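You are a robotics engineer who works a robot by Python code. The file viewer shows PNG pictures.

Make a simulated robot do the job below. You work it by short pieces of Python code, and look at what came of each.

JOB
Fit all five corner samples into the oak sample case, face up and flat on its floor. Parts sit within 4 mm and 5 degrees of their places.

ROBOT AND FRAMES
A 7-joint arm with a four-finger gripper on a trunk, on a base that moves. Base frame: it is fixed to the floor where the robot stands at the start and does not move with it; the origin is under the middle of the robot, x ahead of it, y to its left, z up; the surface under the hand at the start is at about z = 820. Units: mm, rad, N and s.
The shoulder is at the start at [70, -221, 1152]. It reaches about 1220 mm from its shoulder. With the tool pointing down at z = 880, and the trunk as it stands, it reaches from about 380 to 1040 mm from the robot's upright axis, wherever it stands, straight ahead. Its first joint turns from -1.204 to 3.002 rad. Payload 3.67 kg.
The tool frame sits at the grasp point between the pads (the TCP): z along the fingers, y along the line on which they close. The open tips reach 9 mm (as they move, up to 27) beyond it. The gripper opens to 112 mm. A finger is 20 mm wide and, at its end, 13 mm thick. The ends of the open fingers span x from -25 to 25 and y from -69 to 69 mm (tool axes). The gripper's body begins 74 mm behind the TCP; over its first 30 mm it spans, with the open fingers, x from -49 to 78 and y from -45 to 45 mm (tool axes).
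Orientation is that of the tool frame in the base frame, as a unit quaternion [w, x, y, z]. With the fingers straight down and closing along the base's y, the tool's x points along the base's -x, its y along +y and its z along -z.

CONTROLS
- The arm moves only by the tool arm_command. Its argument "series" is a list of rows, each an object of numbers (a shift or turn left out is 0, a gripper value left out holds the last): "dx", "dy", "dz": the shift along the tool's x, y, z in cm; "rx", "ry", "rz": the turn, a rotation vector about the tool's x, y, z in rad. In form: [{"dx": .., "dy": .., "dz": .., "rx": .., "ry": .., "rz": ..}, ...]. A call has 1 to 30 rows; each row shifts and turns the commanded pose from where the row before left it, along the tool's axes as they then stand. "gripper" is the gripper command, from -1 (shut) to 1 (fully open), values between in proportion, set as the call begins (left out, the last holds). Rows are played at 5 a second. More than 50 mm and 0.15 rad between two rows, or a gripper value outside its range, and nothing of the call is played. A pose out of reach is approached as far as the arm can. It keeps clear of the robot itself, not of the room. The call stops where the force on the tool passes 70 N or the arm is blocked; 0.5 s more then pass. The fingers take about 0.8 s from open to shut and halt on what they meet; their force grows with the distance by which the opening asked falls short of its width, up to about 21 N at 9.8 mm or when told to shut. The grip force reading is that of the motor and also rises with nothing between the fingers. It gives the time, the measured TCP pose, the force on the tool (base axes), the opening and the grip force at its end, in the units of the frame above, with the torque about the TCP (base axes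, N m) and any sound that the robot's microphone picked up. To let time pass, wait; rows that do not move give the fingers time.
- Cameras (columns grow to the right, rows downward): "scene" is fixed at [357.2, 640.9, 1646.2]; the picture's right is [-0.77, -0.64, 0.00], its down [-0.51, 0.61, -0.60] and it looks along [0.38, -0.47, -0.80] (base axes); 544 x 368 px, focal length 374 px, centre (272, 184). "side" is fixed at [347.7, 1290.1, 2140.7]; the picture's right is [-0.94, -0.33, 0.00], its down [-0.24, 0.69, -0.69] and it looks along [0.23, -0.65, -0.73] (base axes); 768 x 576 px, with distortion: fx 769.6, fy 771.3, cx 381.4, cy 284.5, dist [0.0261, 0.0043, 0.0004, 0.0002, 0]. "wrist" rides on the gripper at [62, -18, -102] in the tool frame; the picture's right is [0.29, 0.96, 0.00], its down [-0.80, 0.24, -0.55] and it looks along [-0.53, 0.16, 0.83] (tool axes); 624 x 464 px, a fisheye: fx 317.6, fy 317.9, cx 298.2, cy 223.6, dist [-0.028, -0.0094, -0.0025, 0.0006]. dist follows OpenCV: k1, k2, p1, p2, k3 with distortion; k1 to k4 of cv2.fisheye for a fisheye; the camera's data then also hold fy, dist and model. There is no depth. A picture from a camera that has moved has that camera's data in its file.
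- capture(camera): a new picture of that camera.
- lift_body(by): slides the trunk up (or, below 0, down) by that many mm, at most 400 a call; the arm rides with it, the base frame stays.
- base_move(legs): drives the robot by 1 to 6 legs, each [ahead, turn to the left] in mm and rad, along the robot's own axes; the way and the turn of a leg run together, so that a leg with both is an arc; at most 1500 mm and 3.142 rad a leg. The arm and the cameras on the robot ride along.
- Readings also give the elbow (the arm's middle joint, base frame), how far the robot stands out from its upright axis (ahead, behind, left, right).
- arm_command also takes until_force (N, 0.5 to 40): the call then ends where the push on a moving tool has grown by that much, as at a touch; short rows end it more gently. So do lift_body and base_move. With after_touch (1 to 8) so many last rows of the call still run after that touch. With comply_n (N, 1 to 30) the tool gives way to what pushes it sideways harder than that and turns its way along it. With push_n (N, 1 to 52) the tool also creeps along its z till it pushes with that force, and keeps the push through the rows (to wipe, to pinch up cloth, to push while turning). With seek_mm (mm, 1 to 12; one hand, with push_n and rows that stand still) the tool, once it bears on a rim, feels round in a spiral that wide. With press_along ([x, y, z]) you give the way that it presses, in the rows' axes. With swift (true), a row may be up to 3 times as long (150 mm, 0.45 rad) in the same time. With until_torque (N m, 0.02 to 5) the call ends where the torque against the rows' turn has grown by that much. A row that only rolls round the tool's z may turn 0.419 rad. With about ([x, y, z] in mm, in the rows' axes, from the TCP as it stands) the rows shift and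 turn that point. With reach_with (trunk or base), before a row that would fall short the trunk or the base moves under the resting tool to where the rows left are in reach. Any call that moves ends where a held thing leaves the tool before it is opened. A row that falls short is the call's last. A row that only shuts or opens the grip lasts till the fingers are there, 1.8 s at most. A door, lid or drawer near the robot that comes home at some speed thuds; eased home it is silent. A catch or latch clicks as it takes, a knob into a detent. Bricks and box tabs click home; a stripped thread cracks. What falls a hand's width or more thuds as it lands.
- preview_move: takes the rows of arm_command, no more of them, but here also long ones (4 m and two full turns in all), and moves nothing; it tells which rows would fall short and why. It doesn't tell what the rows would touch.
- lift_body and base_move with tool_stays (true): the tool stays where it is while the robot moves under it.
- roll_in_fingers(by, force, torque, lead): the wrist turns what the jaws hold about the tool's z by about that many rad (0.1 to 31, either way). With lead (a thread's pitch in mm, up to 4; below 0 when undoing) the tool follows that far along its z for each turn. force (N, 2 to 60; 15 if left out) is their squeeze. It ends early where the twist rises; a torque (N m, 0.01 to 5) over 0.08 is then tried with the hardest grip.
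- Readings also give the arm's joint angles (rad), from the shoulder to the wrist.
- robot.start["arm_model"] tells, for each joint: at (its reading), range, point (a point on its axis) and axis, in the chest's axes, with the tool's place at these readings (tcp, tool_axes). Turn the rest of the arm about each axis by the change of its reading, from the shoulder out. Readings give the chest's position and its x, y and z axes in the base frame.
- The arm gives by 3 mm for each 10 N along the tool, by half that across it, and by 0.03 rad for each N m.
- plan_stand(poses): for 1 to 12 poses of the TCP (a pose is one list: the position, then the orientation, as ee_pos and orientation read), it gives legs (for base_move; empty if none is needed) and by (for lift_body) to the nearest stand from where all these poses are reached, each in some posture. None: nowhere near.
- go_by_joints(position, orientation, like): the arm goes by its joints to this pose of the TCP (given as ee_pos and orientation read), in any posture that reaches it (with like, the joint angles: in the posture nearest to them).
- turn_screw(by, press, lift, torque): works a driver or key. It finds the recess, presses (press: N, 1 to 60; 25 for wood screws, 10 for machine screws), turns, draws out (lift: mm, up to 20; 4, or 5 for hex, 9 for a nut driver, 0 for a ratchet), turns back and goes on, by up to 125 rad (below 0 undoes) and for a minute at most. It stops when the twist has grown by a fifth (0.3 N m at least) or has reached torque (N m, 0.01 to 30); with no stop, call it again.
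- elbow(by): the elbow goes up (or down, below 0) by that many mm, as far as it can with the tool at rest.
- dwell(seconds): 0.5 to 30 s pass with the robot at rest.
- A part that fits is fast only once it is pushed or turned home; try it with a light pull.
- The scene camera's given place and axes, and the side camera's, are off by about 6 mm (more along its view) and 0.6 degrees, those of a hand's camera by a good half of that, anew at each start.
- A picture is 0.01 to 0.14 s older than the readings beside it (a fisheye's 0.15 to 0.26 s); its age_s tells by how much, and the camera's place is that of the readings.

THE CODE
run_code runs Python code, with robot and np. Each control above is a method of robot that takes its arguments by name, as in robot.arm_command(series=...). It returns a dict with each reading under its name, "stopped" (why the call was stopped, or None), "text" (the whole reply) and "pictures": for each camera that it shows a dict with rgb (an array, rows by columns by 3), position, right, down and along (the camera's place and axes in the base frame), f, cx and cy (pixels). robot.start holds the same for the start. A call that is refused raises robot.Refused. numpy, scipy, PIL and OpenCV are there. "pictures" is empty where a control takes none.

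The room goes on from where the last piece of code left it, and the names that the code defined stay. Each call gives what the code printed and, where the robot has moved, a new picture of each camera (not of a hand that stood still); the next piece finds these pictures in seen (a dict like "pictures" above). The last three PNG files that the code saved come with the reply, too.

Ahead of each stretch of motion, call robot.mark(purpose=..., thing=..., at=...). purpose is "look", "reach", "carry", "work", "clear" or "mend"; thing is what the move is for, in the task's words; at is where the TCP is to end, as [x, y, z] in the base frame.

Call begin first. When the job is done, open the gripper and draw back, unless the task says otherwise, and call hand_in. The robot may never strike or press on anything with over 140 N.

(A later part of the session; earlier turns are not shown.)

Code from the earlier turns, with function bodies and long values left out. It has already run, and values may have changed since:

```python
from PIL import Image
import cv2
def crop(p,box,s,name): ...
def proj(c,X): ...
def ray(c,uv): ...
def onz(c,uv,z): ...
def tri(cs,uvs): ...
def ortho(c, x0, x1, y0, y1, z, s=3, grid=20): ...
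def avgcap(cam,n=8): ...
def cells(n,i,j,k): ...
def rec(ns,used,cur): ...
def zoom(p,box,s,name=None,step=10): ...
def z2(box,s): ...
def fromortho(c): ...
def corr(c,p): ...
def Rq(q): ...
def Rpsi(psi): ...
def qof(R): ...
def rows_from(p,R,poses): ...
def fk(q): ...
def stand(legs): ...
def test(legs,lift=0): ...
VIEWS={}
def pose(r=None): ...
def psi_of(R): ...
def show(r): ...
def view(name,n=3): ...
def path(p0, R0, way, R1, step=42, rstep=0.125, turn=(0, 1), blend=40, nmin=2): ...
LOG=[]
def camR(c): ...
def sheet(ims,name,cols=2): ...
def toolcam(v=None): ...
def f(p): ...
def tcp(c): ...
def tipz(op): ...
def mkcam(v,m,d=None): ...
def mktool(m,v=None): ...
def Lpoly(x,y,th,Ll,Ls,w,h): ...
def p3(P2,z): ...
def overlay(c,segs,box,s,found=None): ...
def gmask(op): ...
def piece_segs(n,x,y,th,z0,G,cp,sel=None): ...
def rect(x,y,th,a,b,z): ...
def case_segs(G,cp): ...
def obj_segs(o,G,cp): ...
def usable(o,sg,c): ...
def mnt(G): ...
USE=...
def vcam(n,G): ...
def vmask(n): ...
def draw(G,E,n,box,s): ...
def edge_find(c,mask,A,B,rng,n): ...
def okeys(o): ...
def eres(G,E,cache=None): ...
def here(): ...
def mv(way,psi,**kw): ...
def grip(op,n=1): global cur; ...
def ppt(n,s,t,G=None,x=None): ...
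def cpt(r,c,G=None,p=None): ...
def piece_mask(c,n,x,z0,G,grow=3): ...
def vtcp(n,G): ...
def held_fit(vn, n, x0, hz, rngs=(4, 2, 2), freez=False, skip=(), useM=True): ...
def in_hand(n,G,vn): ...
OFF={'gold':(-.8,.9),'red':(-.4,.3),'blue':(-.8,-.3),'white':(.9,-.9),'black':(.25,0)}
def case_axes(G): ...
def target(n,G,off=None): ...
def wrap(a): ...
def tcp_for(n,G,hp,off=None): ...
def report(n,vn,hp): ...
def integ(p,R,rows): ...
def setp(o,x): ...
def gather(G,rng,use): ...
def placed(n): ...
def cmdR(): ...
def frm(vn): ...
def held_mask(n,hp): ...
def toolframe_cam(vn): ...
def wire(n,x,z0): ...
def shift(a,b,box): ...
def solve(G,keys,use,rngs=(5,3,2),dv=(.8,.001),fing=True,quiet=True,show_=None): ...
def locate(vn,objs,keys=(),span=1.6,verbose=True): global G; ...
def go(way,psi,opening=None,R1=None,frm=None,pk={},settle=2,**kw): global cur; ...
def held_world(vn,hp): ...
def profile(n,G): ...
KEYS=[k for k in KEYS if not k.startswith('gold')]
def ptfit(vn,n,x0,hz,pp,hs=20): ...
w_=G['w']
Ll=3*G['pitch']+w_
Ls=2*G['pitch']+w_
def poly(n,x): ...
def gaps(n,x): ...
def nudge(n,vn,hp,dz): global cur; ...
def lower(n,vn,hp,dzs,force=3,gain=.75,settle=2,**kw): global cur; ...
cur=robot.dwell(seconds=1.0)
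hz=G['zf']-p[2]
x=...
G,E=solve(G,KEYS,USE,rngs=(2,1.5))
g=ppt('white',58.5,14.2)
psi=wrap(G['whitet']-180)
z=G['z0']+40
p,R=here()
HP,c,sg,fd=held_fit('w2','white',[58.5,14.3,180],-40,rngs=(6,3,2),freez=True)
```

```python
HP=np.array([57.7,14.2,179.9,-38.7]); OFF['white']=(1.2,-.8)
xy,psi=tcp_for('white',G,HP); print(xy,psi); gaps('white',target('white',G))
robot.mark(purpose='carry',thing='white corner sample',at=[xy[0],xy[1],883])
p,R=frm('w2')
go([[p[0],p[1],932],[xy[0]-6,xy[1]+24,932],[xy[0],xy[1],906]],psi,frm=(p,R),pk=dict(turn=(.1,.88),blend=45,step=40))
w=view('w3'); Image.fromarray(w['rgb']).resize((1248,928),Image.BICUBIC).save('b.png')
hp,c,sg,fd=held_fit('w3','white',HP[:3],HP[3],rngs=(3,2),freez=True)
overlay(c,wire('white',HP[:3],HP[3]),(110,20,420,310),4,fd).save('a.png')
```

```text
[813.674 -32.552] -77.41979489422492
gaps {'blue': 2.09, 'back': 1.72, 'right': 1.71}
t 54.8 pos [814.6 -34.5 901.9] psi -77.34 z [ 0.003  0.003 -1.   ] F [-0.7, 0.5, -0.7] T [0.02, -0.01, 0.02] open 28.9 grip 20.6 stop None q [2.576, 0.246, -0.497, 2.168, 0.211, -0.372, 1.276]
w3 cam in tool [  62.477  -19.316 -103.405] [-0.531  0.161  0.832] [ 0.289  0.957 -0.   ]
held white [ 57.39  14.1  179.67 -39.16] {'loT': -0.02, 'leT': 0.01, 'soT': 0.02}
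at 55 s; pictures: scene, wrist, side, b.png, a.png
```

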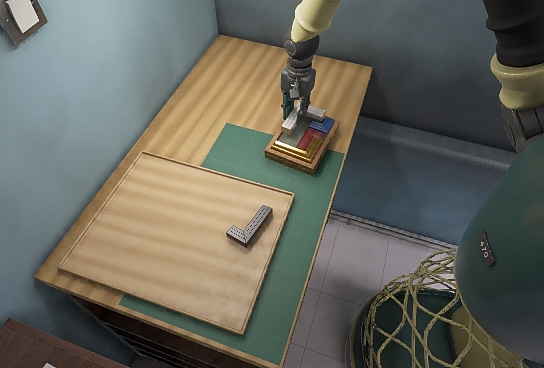

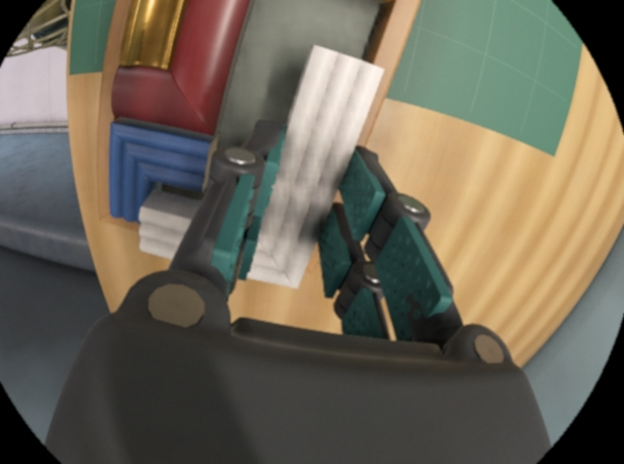

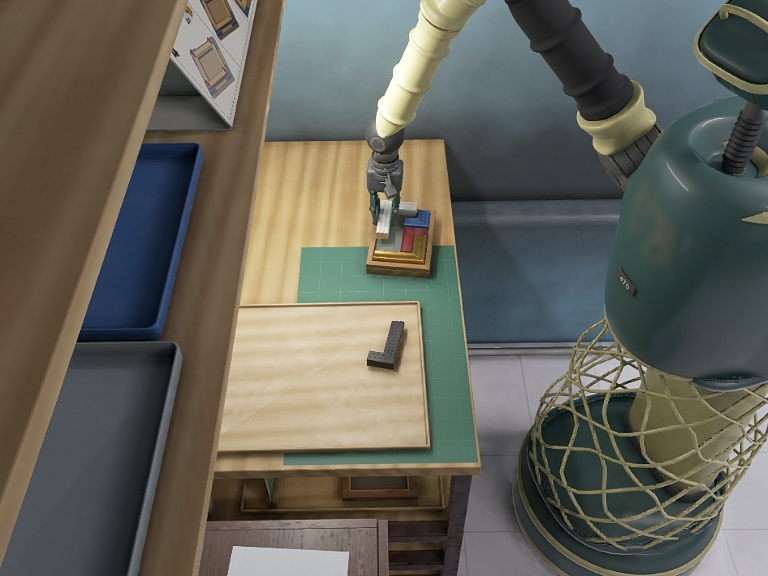

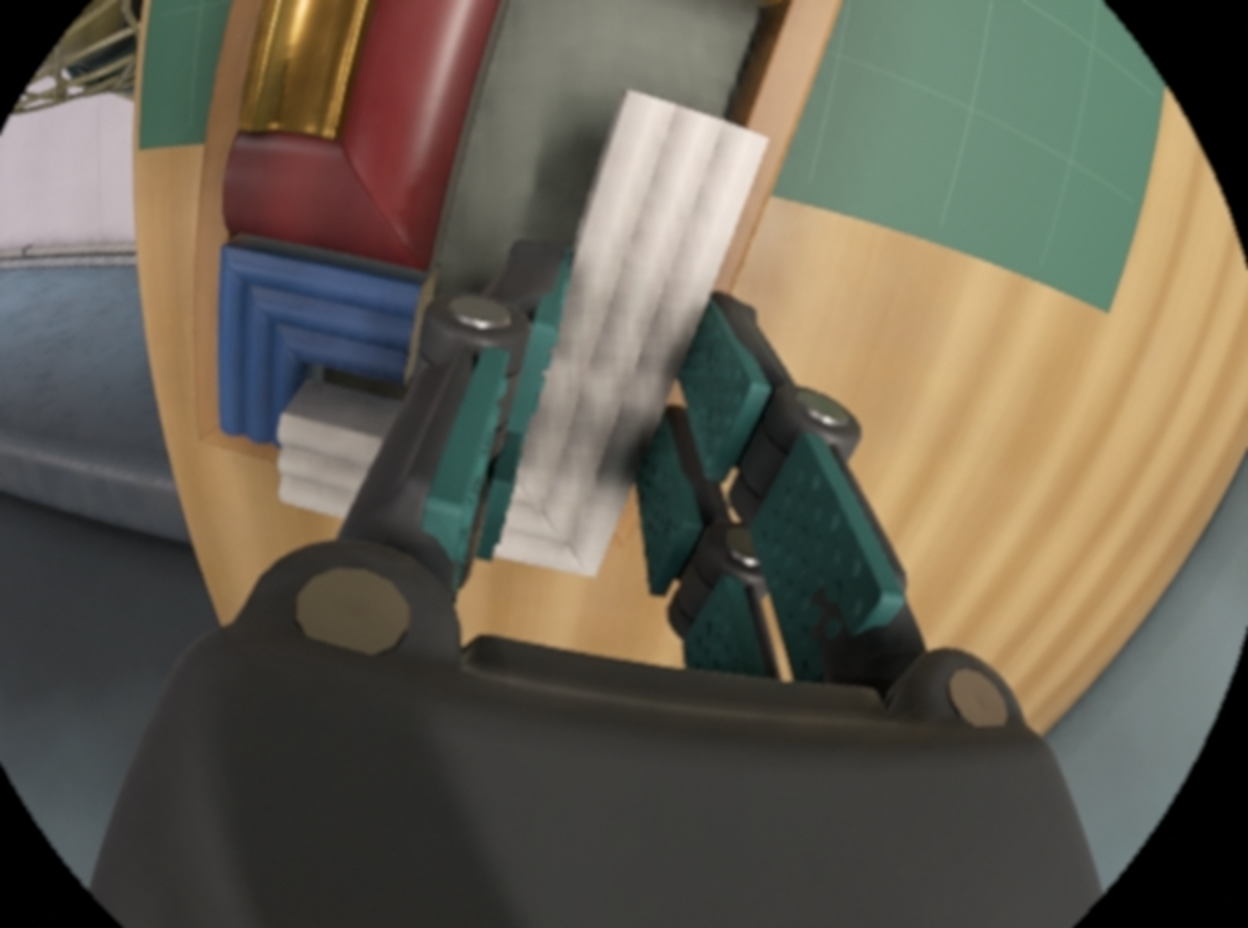

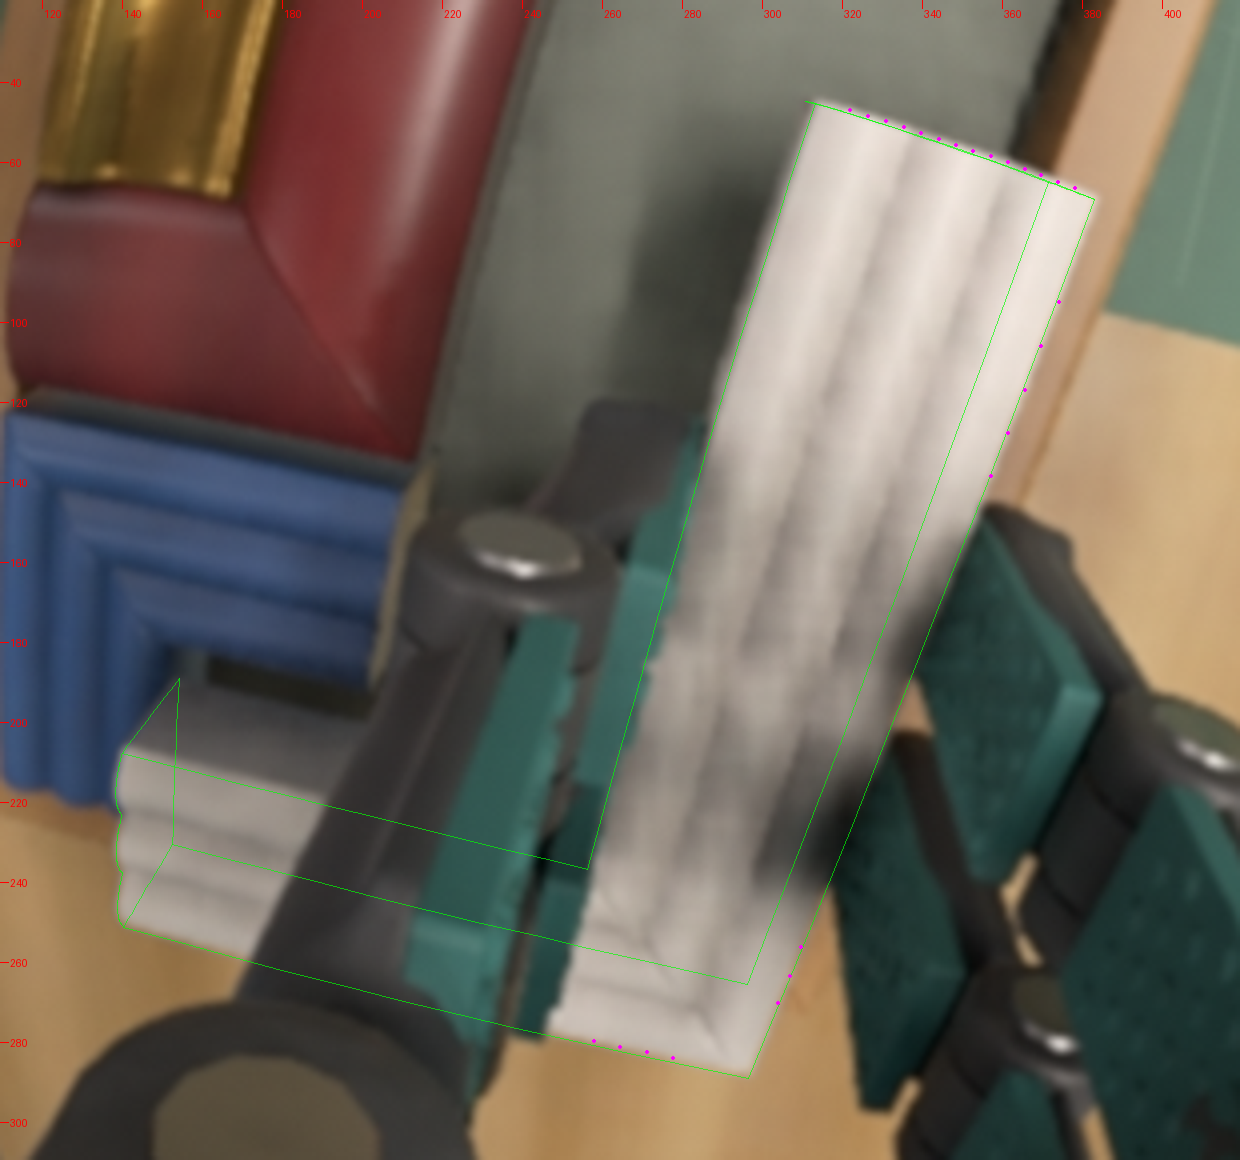

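```python
HP=np.array([57.45,14.2,179.85,-39.0]); HM=held_mask('white',HP); VIEWS['w3']['extra']=HM
G.update(qx=646.,qy=-51.5,qt=20.2,qa=372.,qz=821.); KEYS+=['qx','qy','qt','qa','qz']
_os,_ok,_us=obj_segs,okeys,usable
def obj_segs(o,G,cp):
    if o=='mat':
        t=np.radians(G['qt']);u=np.array([np.cos(t),np.sin(t),0]);v=np.array([-u[1],u[0],0]);O=np.array([G['qx'],G['qy'],G['qz']]);a=G['qa']
        return {'M0':(O-u*5,O+u*70,-1),'M1':(O+u*180,O+u*a,-1),'M2':(O,O+v*200,-1),'M3':(O+u*a,O+u*a+v*170,-1)}
    return _os(o,G,cp)
def okeys(o): return ['qx','qy','qt','qa','qz'] if o=='mat' else _ok(o)
def usable(o,sg,c): return list(sg) if o=='mat' else _us(o,sg,c)
def case_mask(c,G):
    M=np.zeros((464,624),np.uint8)
    for z in np.linspace(821,G['zr'],6):
        Q=rect(G['cx'],G['cy'],G['cth'],G['ca']+2*G['wall'],G['cb']+2*G['wall'],z)
        cv2.fillPoly(M,[proj(c,np.concatenate([np.linspace(Q[i],Q[(i+1)%4],15) for i in range(4)])).round().astype(np.int32)],1)
    return cv2.dilate(M,np.ones((9,9),np.uint8))
def gather(G,rng,use):
    E=[]
    for n,objs in use.items():
        c=vcam(n,G); M0=vmask(n); occ={o:piece_mask(c,o.rstrip('2'),(G[o+'x'],G[o+'y'],G[o+'t']),G['zf'],G,grow=2) for o in objs+VIEWS[n].get('occ',[]) if o.endswith('2')}
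        for o in objs:
            sg=obj_segs(o,G,c['position']); M=M0.copy()
            if o in('case','mat'):
                for m in occ.values(): M|=m
            if o=='mat': M|=case_mask(c,G)
            for k in usable(o,sg,c):
                if k in VIEWS[n].get('skip',{}).get(o,()): continue
                if o.endswith('2') and k[2]=='B' and k not in VIEWS[n].get('allow',{}).get(o,()): continue
                A,B,_=sg[k]; px=np.linalg.norm(proj(c,A)-proj(c,B)); fnd=edge_find(c,M,A,B,rng,int(np.clip(px/5,3,16)))
                if len(fnd)>=2: E.append((n,o,k,np.array([e[0] for e in fnd]),np.array([e[1] for e in fnd]),np.array([e[2] for e in fnd])))
    return E
mv_=['start','c1','c3','r5','r6','r7','g3','g4']
G,E=solve(G,['qx','qy','qt','qa','qz'],{v:['case','mat'] for v in mv_},rngs=(5,3,2),fing=False)
for v in mv_: USE[v]=USE[v]+['mat']
for v in('g5','g6','g7','c2','r4','b4'): USE.pop(v,None)
VIEWS['w3']['occ']=['gold2']
locate('w3',['case','blue2','red2','mat']); G,E=solve(G,KEYS,USE,rngs=(2,1.5)); placed('red');placed('blue'); report('white','w3',HP); gaps('white',held_world('w3',HP))
draw(G,E,'w3',(60,0,600,300),2).save('b.png'); draw(G,E,'w3',(85,0,435,300),4).save('a.png')
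```

```text
qx=641.65 qy=-54.56 qt=20.01 qa=375.33 qz=818.34
g3 68 med 0.17 [ 0.46   0.542  0.227  0.024 -0.173  0.221]
g4 65 med 0.16 [-0.554  0.111  0.38  -0.133  0.141 -0.247]
[(np.float64(56.8), [1.2, -0.3, -0.6]), (np.float64(51.3), [1.0, 0.0, -0.9]), (np.float64(49.2), [0.2, -0.3, -0.8]), (np.float64(47.9), [0.3, -0.2, -1.0]), (np.float64(33.3), [-0.1, 0.0, -0.5])]
H=22.41 reed=1.89 dome=4.98 w=28.27 pitch=30.03 z0=824.20 cx=761.52 cy=-11.18 cth=12.41 ca=124.53 cb=183.82 wall=11.21 zr=852.33 zf=839.03 bluex=713.31 bluey=543.66 bluet=-81.48 whitex=690.64 whitey=537.11 whitet=187.79 blackx=658.47 blacky=357.18 blackt=-82.52 redx=925.40 redy=357.51 redt=208.02 mx=-0.91 my=-3.02 mz=-0.48 mrx=-0.0043 mry=0.0092 mrz=0.0055 bev=5.09 blue2x=709.99 blue2y=-55.22 blue2t=282.44 red2x=766.43 red2y=-39.47 red2t=102.08 qx=641.96 qy=-54.90 qt=20.02 qa=374.18 qz=818.64
w1 115 med 0.13 [-0.901  0.705  0.648  0.705  0.029  0.296]
w3 108 med 0.27 [ 0.381 -0.588 -0.969  0.471 -0.281 -0.063]
red off e1 [-0.4  0.1  0.1 -0.2 -0.2 -0.4] e2 [0.5 0.5 0.6 0.6 0.8 0.8] ang -0.33
blue off e1 [-0.6 -0.6 -0.6 -0.6 -0.6 -0.6] e2 [-1. -1. -1. -1. -1. -1.] ang 0.03
err e1 -0.43 e2 -1.30 psi 0.21  bottom above rim 9.24 floor 22.54 tilt [0.003 0.003] tcp [813.231 -34.6   900.563]
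gaps {'blue': 3.03, 'back': 2.1, 'right': 0.33}
at 55 s; pictures: b.png, a.png
```

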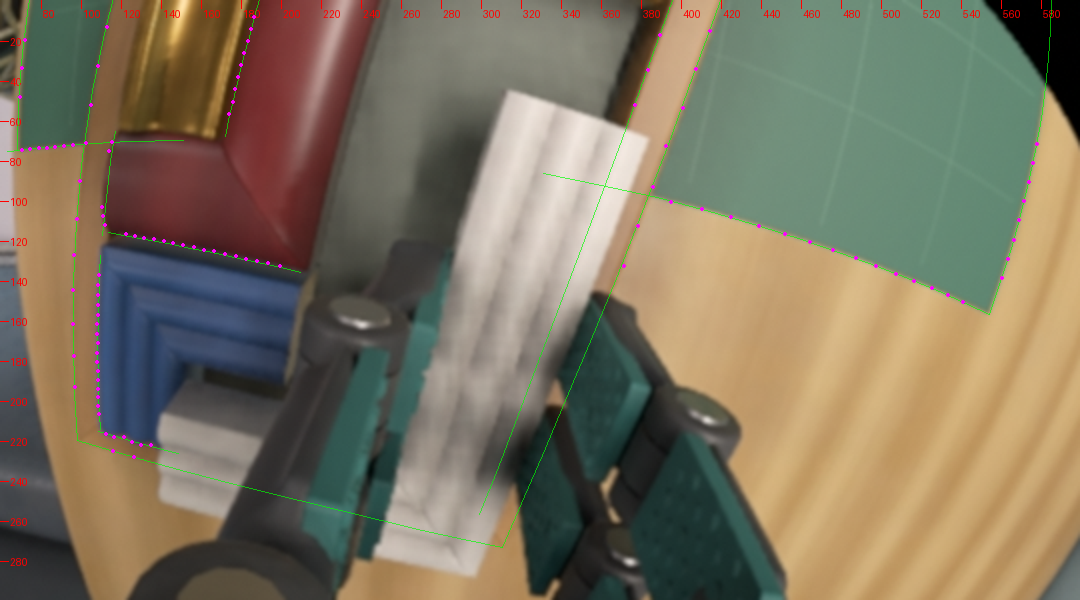

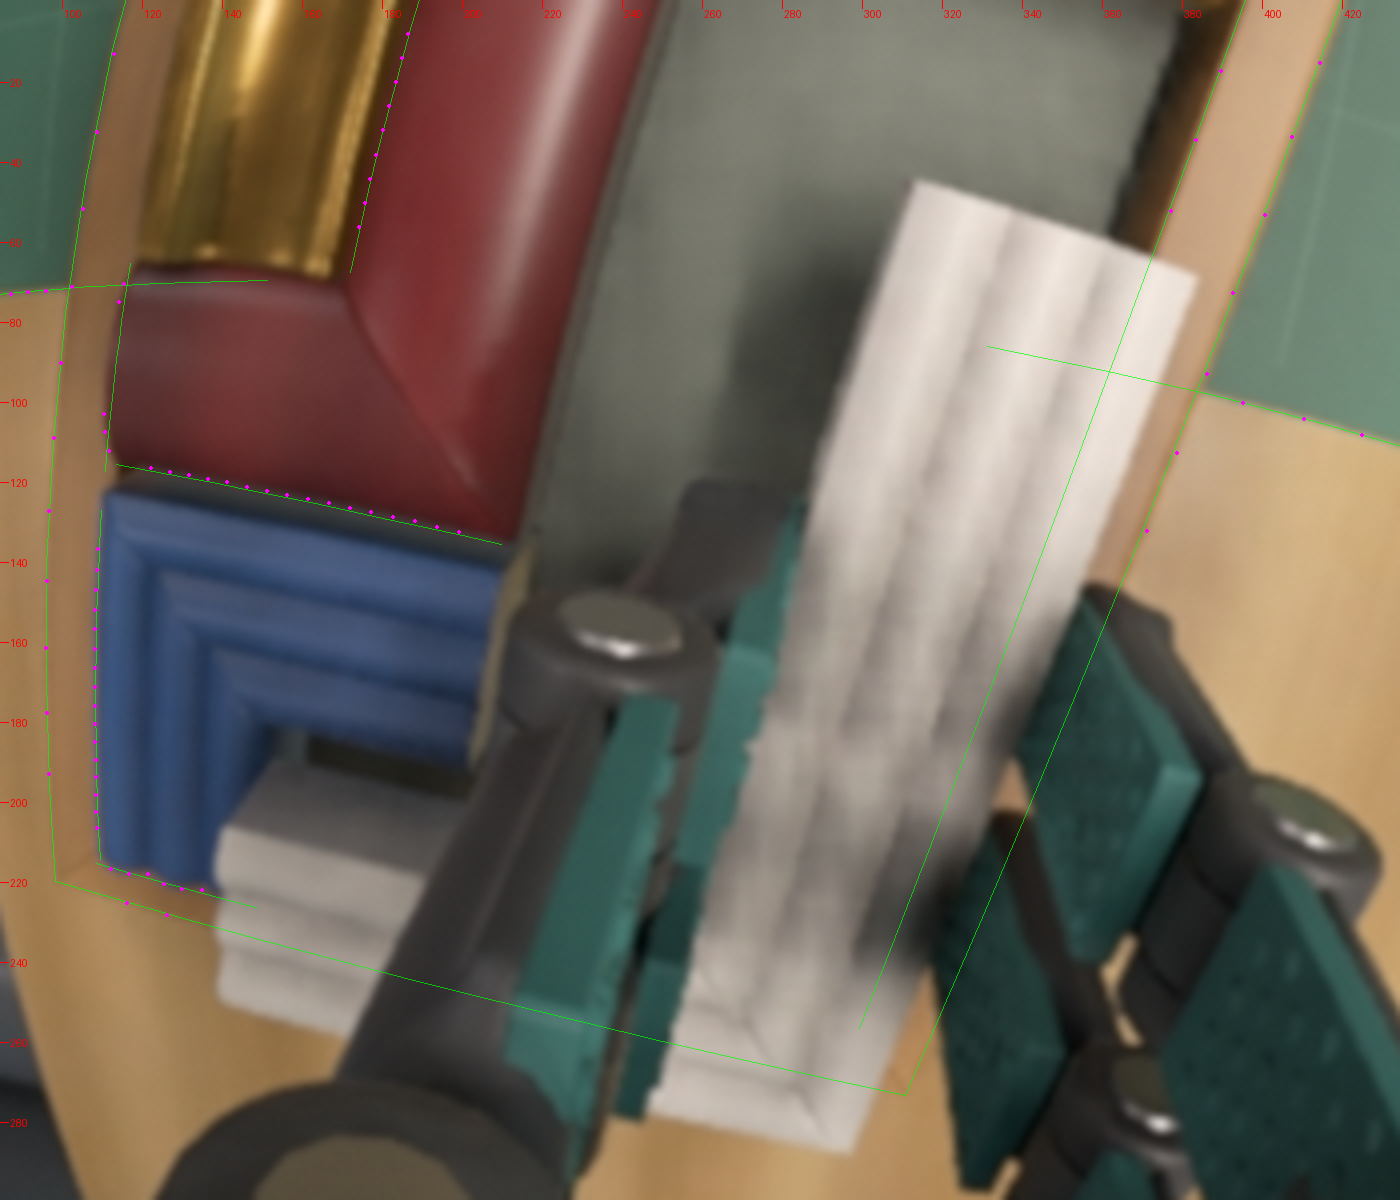

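```python
OFF['white']=(1.1,-.9)
lower('white','w3',HP,[1,2.5,2.5],force=4,gain=.85)
w=view('w4'); w['extra']=HM; w['occ']=['gold2']
locate('w4',['case','blue2','red2','mat']); G,E=solve(G,KEYS,USE,rngs=(1.5,)); placed('red');placed('blue'); report('white','w4',HP); gaps('white',held_world('w4',HP))
draw(G,E,'w4',(75,0,435,300),4).save('a.png')
```

```text
t 56.0 pos [814.2 -33.3 898.7] psi -77.34 z [ 0.003  0.003 -1.   ] F [-0.6, 0.0, -1.3] T [-0.01, -0.01, -0.01] open 28.9 grip 20.8 stop None q [2.569, 0.248, -0.492, 2.166, 0.213, -0.365, 1.278]
w4 cam in tool [  63.311  -18.924 -103.202] [-0.532  0.16   0.832] [ 0.288  0.958 -0.   ]
[(np.float64(69.3), [0.9, -0.9, -1.6]), (np.float64(67.5), [0.9, -0.9, -1.5]), (np.float64(66.1), [1.3, -0.7, -1.2]), (np.float64(50.4), [-0.1, -1.0, -0.4]), (np.float64(27.5), [-0.0, -0.1, -0.3])]
H=22.52 reed=1.88 dome=4.93 w=28.24 pitch=30.02 z0=824.25 cx=761.44 cy=-11.11 cth=12.38 ca=124.38 cb=183.57 wall=11.27 zr=852.51 zf=839.27 bluex=713.32 bluey=543.68 bluet=-81.48 whitex=690.62 whitey=537.13 whitet=187.80 blackx=658.49 blacky=357.24 blackt=-82.53 redx=925.40 redy=357.49 redt=208.01 mx=-0.91 my=-3.01 mz=-0.44 mrx=-0.0043 mry=0.0090 mrz=0.0055 bev=5.12 blue2x=709.80 blue2y=-55.08 blue2t=282.49 red2x=766.09 red2y=-39.22 red2t=101.93 qx=641.94 qy=-54.82 qt=20.00 qa=374.28 qz=818.61
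w3 111 med 0.21 [ 0.187 -0.544 -0.763  0.584 -0.28  -0.259]
w4 111 med 0.22 [ 0.746 -0.871 -1.381  0.392 -0.067  1.162]
red off e1 [-0.6  0.1  0.1 -0.4 -0.4 -0.6] e2 [0.7 0.7 0.9 0.9 1.1 1.1] ang -0.44
blue off e1 [-0.7 -0.6 -0.6 -0.7 -0.7 -0.7] e2 [-1.  -1.  -0.9 -0.9 -0.8 -0.8] ang 0.12
err e1 0.25 e2 0.35 psi 0.22  bottom above rim 5.28 floor 18.52 tilt [0.003 0.003] tcp [813.337 -32.885 896.788]
gaps {'blue': 1.68, 'back': 1.46, 'right': 1.77}
at 56 s; pictures: scene, wrist, side, a.png
```

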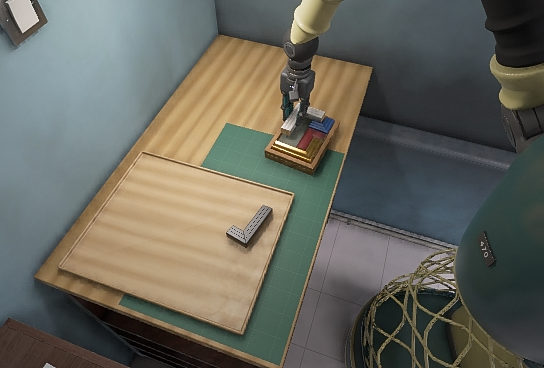

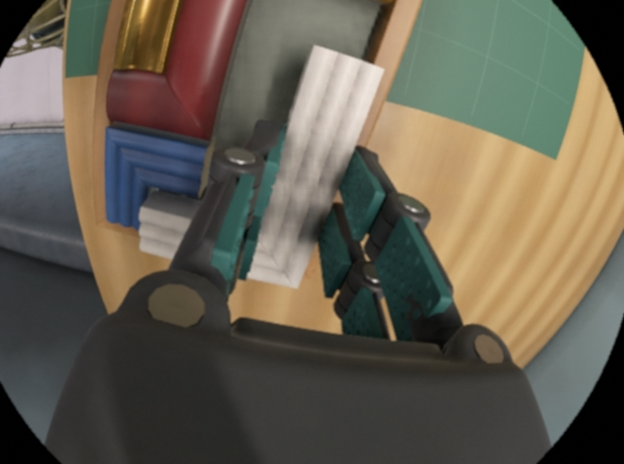

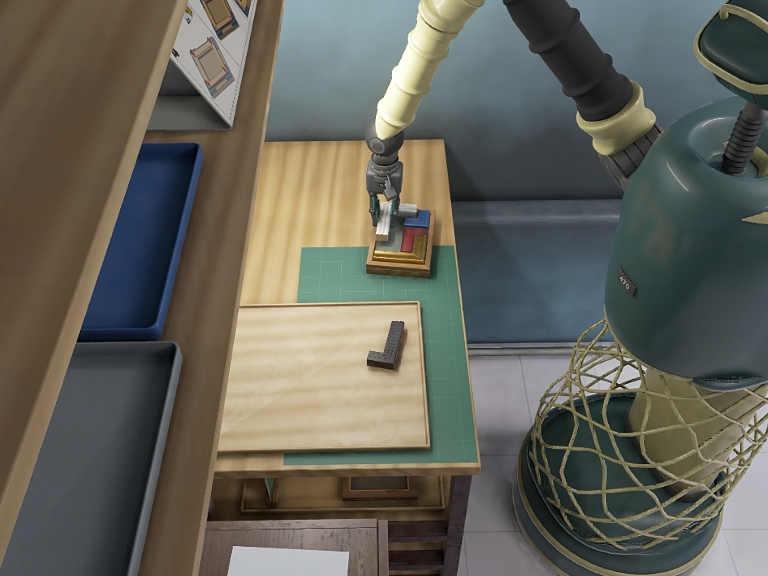

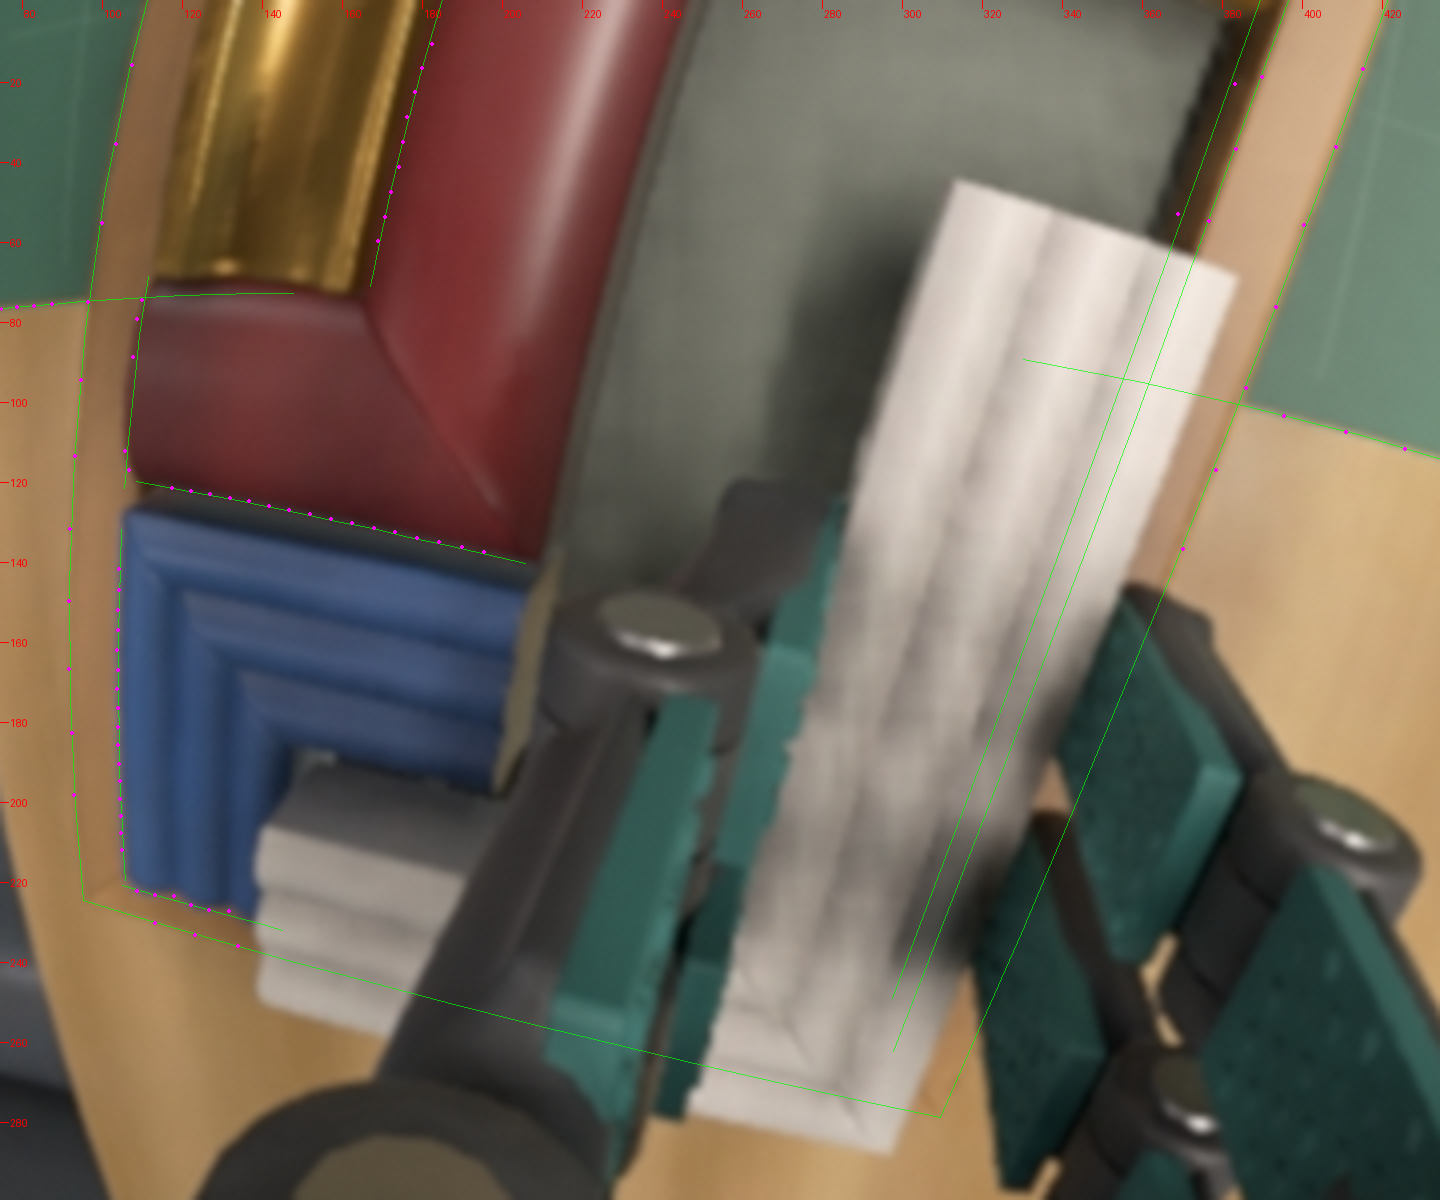

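```python
lower('white','w4',HP,[2.5,3.5,3.3,2.3,1.6,1.2],force=4.5,gain=.5)
w=view('w5'); w['extra']=HM; w['occ']=['gold2']
locate('w5',['case','blue2','red2','mat']); report('white','w5',HP); gaps('white',held_world('w5',HP))
held_fit('w5','white',HP[:3],HP[3],rngs=(2,2),freez=True)
```

```text
t 57.8 pos [814.1 -33.2 887.9] psi -77.50 z [-0.001  0.006 -1.   ] F [-2.0, -0.1, -0.3] T [-0.01, 0.03, -0.02] open 28.9 grip 20.4 stop stopped in row 6: the force on the tool changed by as much as was asked; the commanded pose now lies on the row's line, as far along as the tool got q [2.552, 0.262, -0.485, 2.162, 0.22, -0.349, 1.276]
w5 cam in tool [  62.983  -18.98  -103.259] [-0.53   0.161  0.832] [ 0.287  0.958 -0.002]
[(np.float64(85.1), [0.6, -1.0, -0.7]), (np.float64(84.8), [0.6, -1.0, -0.7]), (np.float64(62.2), [0.6, -0.8, -0.8]), (np.float64(55.6), [0.2, -1.0, -0.4]), (np.float64(23.4), [-1.1, 0.3, 0.0])]
err e1 0.02 e2 0.39 psi -0.06  bottom above rim -4.84 floor 8.40 tilt [0.001 0.006] tcp [813.198 -33.045 886.668]
gaps {'blue': 1.31, 'back': 1.85, 'right': 2.09}
held white [ 57.11  14.11 179.69 -39.67] {'loT': -0.01, 'leT': 0.01, 'soT': -0.0}
at 58 s; pictures: scene, wrist, side
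```

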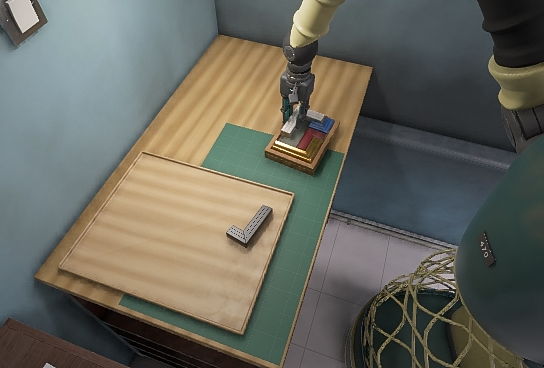

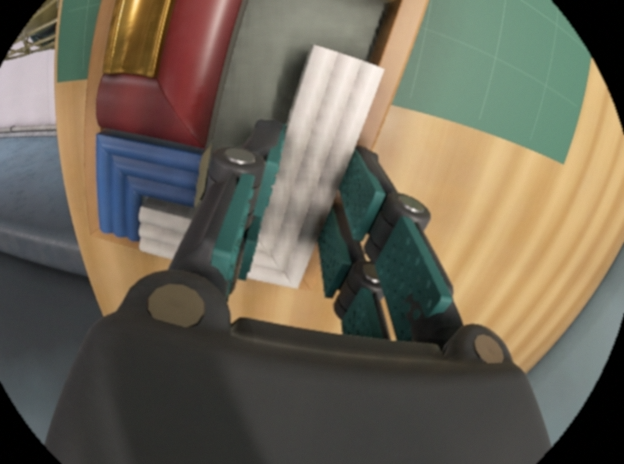

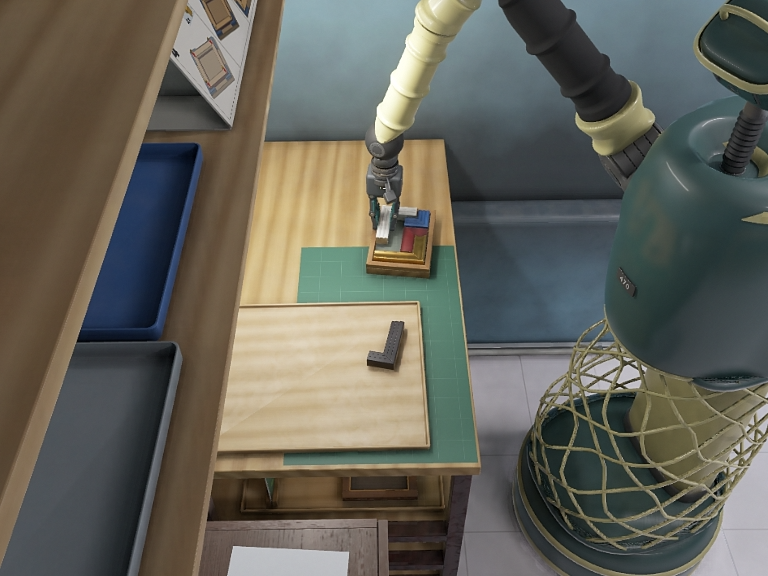

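```python
OFF['white']=(.5,-.55)
lower('white','w5',HP,[1,1.3,1.2,.9],force=5,gain=1.)
w=view('w6'); w['extra']=HM; w['occ']=['gold2']
locate('w6',['case','blue2','red2','mat'],verbose=False); report('white','w6',HP); gaps('white',held_world('w6',HP))
held_fit('w6','white',HP[:3],HP[3],rngs=(2,2),freez=True)
```

```text
t 59.1 pos [813.  -31.3 882.1] psi -77.50 z [-0.001  0.006 -1.   ] F [-0.2, -0.6, -0.4] T [0.03, -0.05, -0.01] open 28.9 grip 21.2 stop None q [2.545, 0.265, -0.48, 2.162, 0.222, -0.34, 1.274]
w6 cam in tool [  61.073  -18.686 -102.97 ] [-0.532  0.16   0.831] [ 0.287  0.958 -0.   ]
err e1 0.38 e2 1.11 psi -0.05  bottom above rim -9.48 floor 3.75 tilt [0.001 0.005] tcp [812.731 -32.    882.023]
gaps {'blue': 0.26, 'back': 2.1, 'right': 3.16}
held white [ 57.11  14.16 179.71 -39.75] {'loT': 0.0, 'leT': 0.02, 'soT': -0.02}
at 59 s; pictures: scene, wrist, side
```

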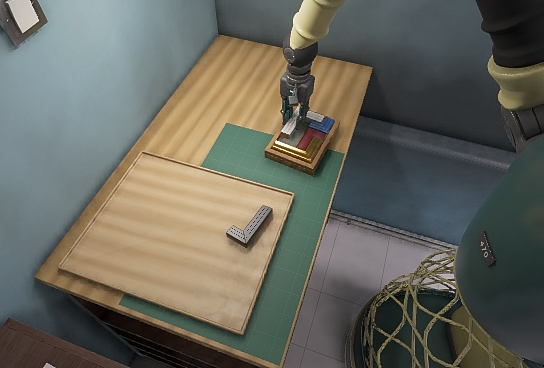

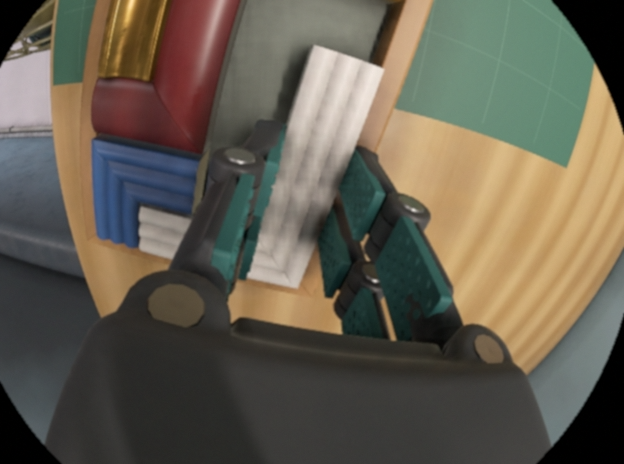

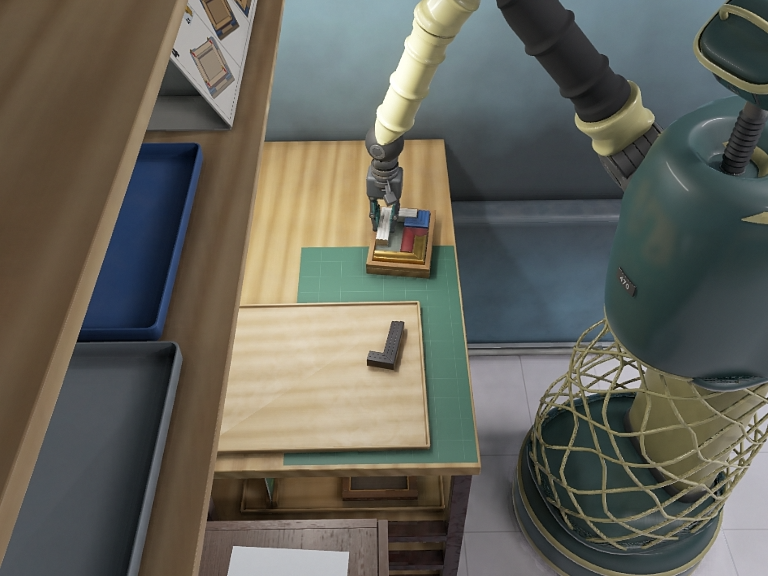

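```python
HP=np.array([57.2,14.18,179.8,-39.5]); e1,e2=case_axes(G); p,R=vtcp('w6',G)
rows=rows_from(p,R,[(p-np.r_[e2*.6,0],R),(p-np.r_[e2*1.2,0],R)])+[dict(dx=0.)]*2
cur=robot.arm_command(series=rows,until_force=4); show(cur); LOG.append((rows,{},None))
w=view('w7'); w['extra']=HM; w['occ']=['gold2']
locate('w7',['case','blue2','red2','mat'],verbose=False); report('white','w7',HP); gaps('white',held_world('w7',HP))
print(shift('w6','w7',(530,130,590,180)),shift('w6','w7',(95,130,190,160)))
```

```text
t 60.1 pos [813.2 -33.4 883.6] psi -77.50 z [-0.001  0.006 -1.   ] F [0.5, 0.3, 0.3] T [0.01, 0.0, -0.02] open 28.9 grip 21.3 stop None q [2.546, 0.267, -0.483, 2.162, 0.22, -0.34, 1.272]
w7 cam in tool [  61.315  -17.916 -103.568] [-0.53   0.158  0.833] [ 0.285  0.958 -0.001]
err e1 0.29 e2 -0.45 psi -0.18  bottom above rim -9.46 floor 3.77 tilt [-0.     0.007] tcp [813.041 -33.884 882.543]
gaps {'blue': 1.65, 'back': 2.06, 'right': 1.56}
(array([ 0.49, -2.63]), 0.999) (array([ 0.88, -3.8 ]), 0.995)
at 60 s; pictures: scene, wrist, side
```

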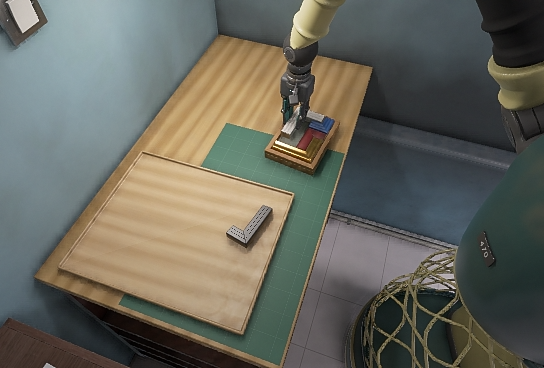

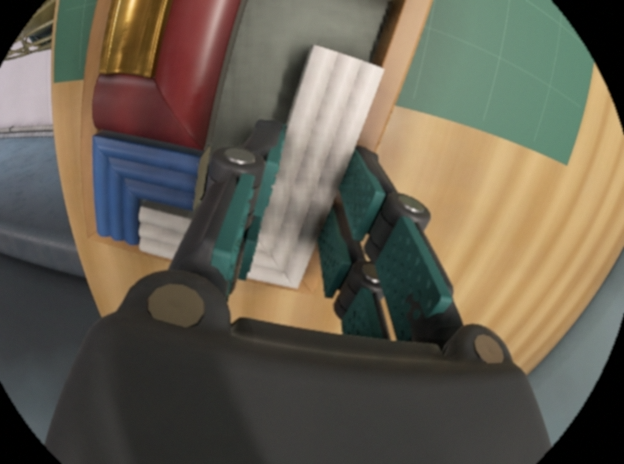

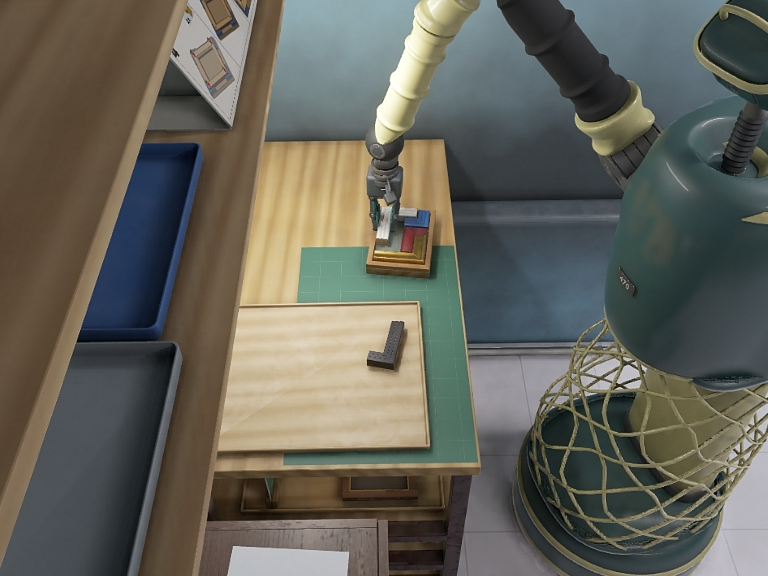

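```python
setp('white2',held_world('w7',HP))
robot.mark(purpose='clear',thing='white corner sample',at=[813,-34,930])
grip(41,2); w=view('w8'); w['occ']=['gold2']
KEYS+=['white2x','white2y','white2t']
locate('w8',['case','blue2','red2','white2','mat'],keys=['white2x','white2y','white2t'],verbose=False)
p,R=vtcp('w8',G); hz=G['zf']-p[2]
hp,c,sg,fd=held_fit('w8','white',HP[:3],hz,rngs=(3,2,2),freez=True); print(hz)
placed('white')
overlay(vcam('w8',G),wire('white',[G['white2x'],G['white2y'],G['white2t']],G['zf']),(75,0,435,310),4).save('a.png')
if abs(hp[3]-hz)<1.5:
    g=ppt('black',57.5,14.2); p,R=frm('w8'); psi=wrap(G['blackt'])
    robot.mark(purpose='reach',thing='black corner sample',at=[g[0],g[1],864])
    go([[p[0],p[1],935],[g[0]+10,g[1]-24,935],[g[0],g[1],902]],psi,frm=(p,R),pk=dict(turn=(.08,.9),blend=45))
    w=view('k1'); Image.fromarray(w['rgb']).resize((1248,928),Image.BICUBIC).save('b.png')
```

```text
t 60.9 pos [813.6 -33.6 883.2] psi -77.50 z [ 0.001  0.007 -1.   ] F [0.0, 0.0, -1.0] T [0.0, 0.0, 0.01] open 41.1 grip 0.0 stop None q [2.545, 0.269, -0.483, 2.162, 0.22, -0.34, 1.272]
w8 cam in tool [  61.347  -17.776 -103.52 ] [-0.531  0.157  0.833] [0.286 0.958 0.001]
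held white [ 56.54  14.27 180.17 -43.01] {'loT': -0.06, 'leT': -0.0, 'soT': -0.01}
-43.08834501062188
white off e1 [-2.1 -1.8 -1.8 -2.  -2.  -2.1] e2 [-0.7 -0.7 -0.6 -0.6 -0.4 -0.4] ang -0.18
t 63.7 pos [681.1 303.  904.6] psi -82.46 z [-0.003  0.003 -1.   ] F [0.3, 0.5, 0.6] T [0.0, 0.02, 0.04] open 41.1 grip 0.1 stop None q [2.517, -0.246, -0.017, 2.089, 0.489, -0.466, 1.798]
k1 cam in tool [  62.436  -18.475 -102.864] [-0.532  0.158  0.832] [0.287 0.958 0.001]
at 64 s; pictures: scene, wrist, side, a.png, b.png
```

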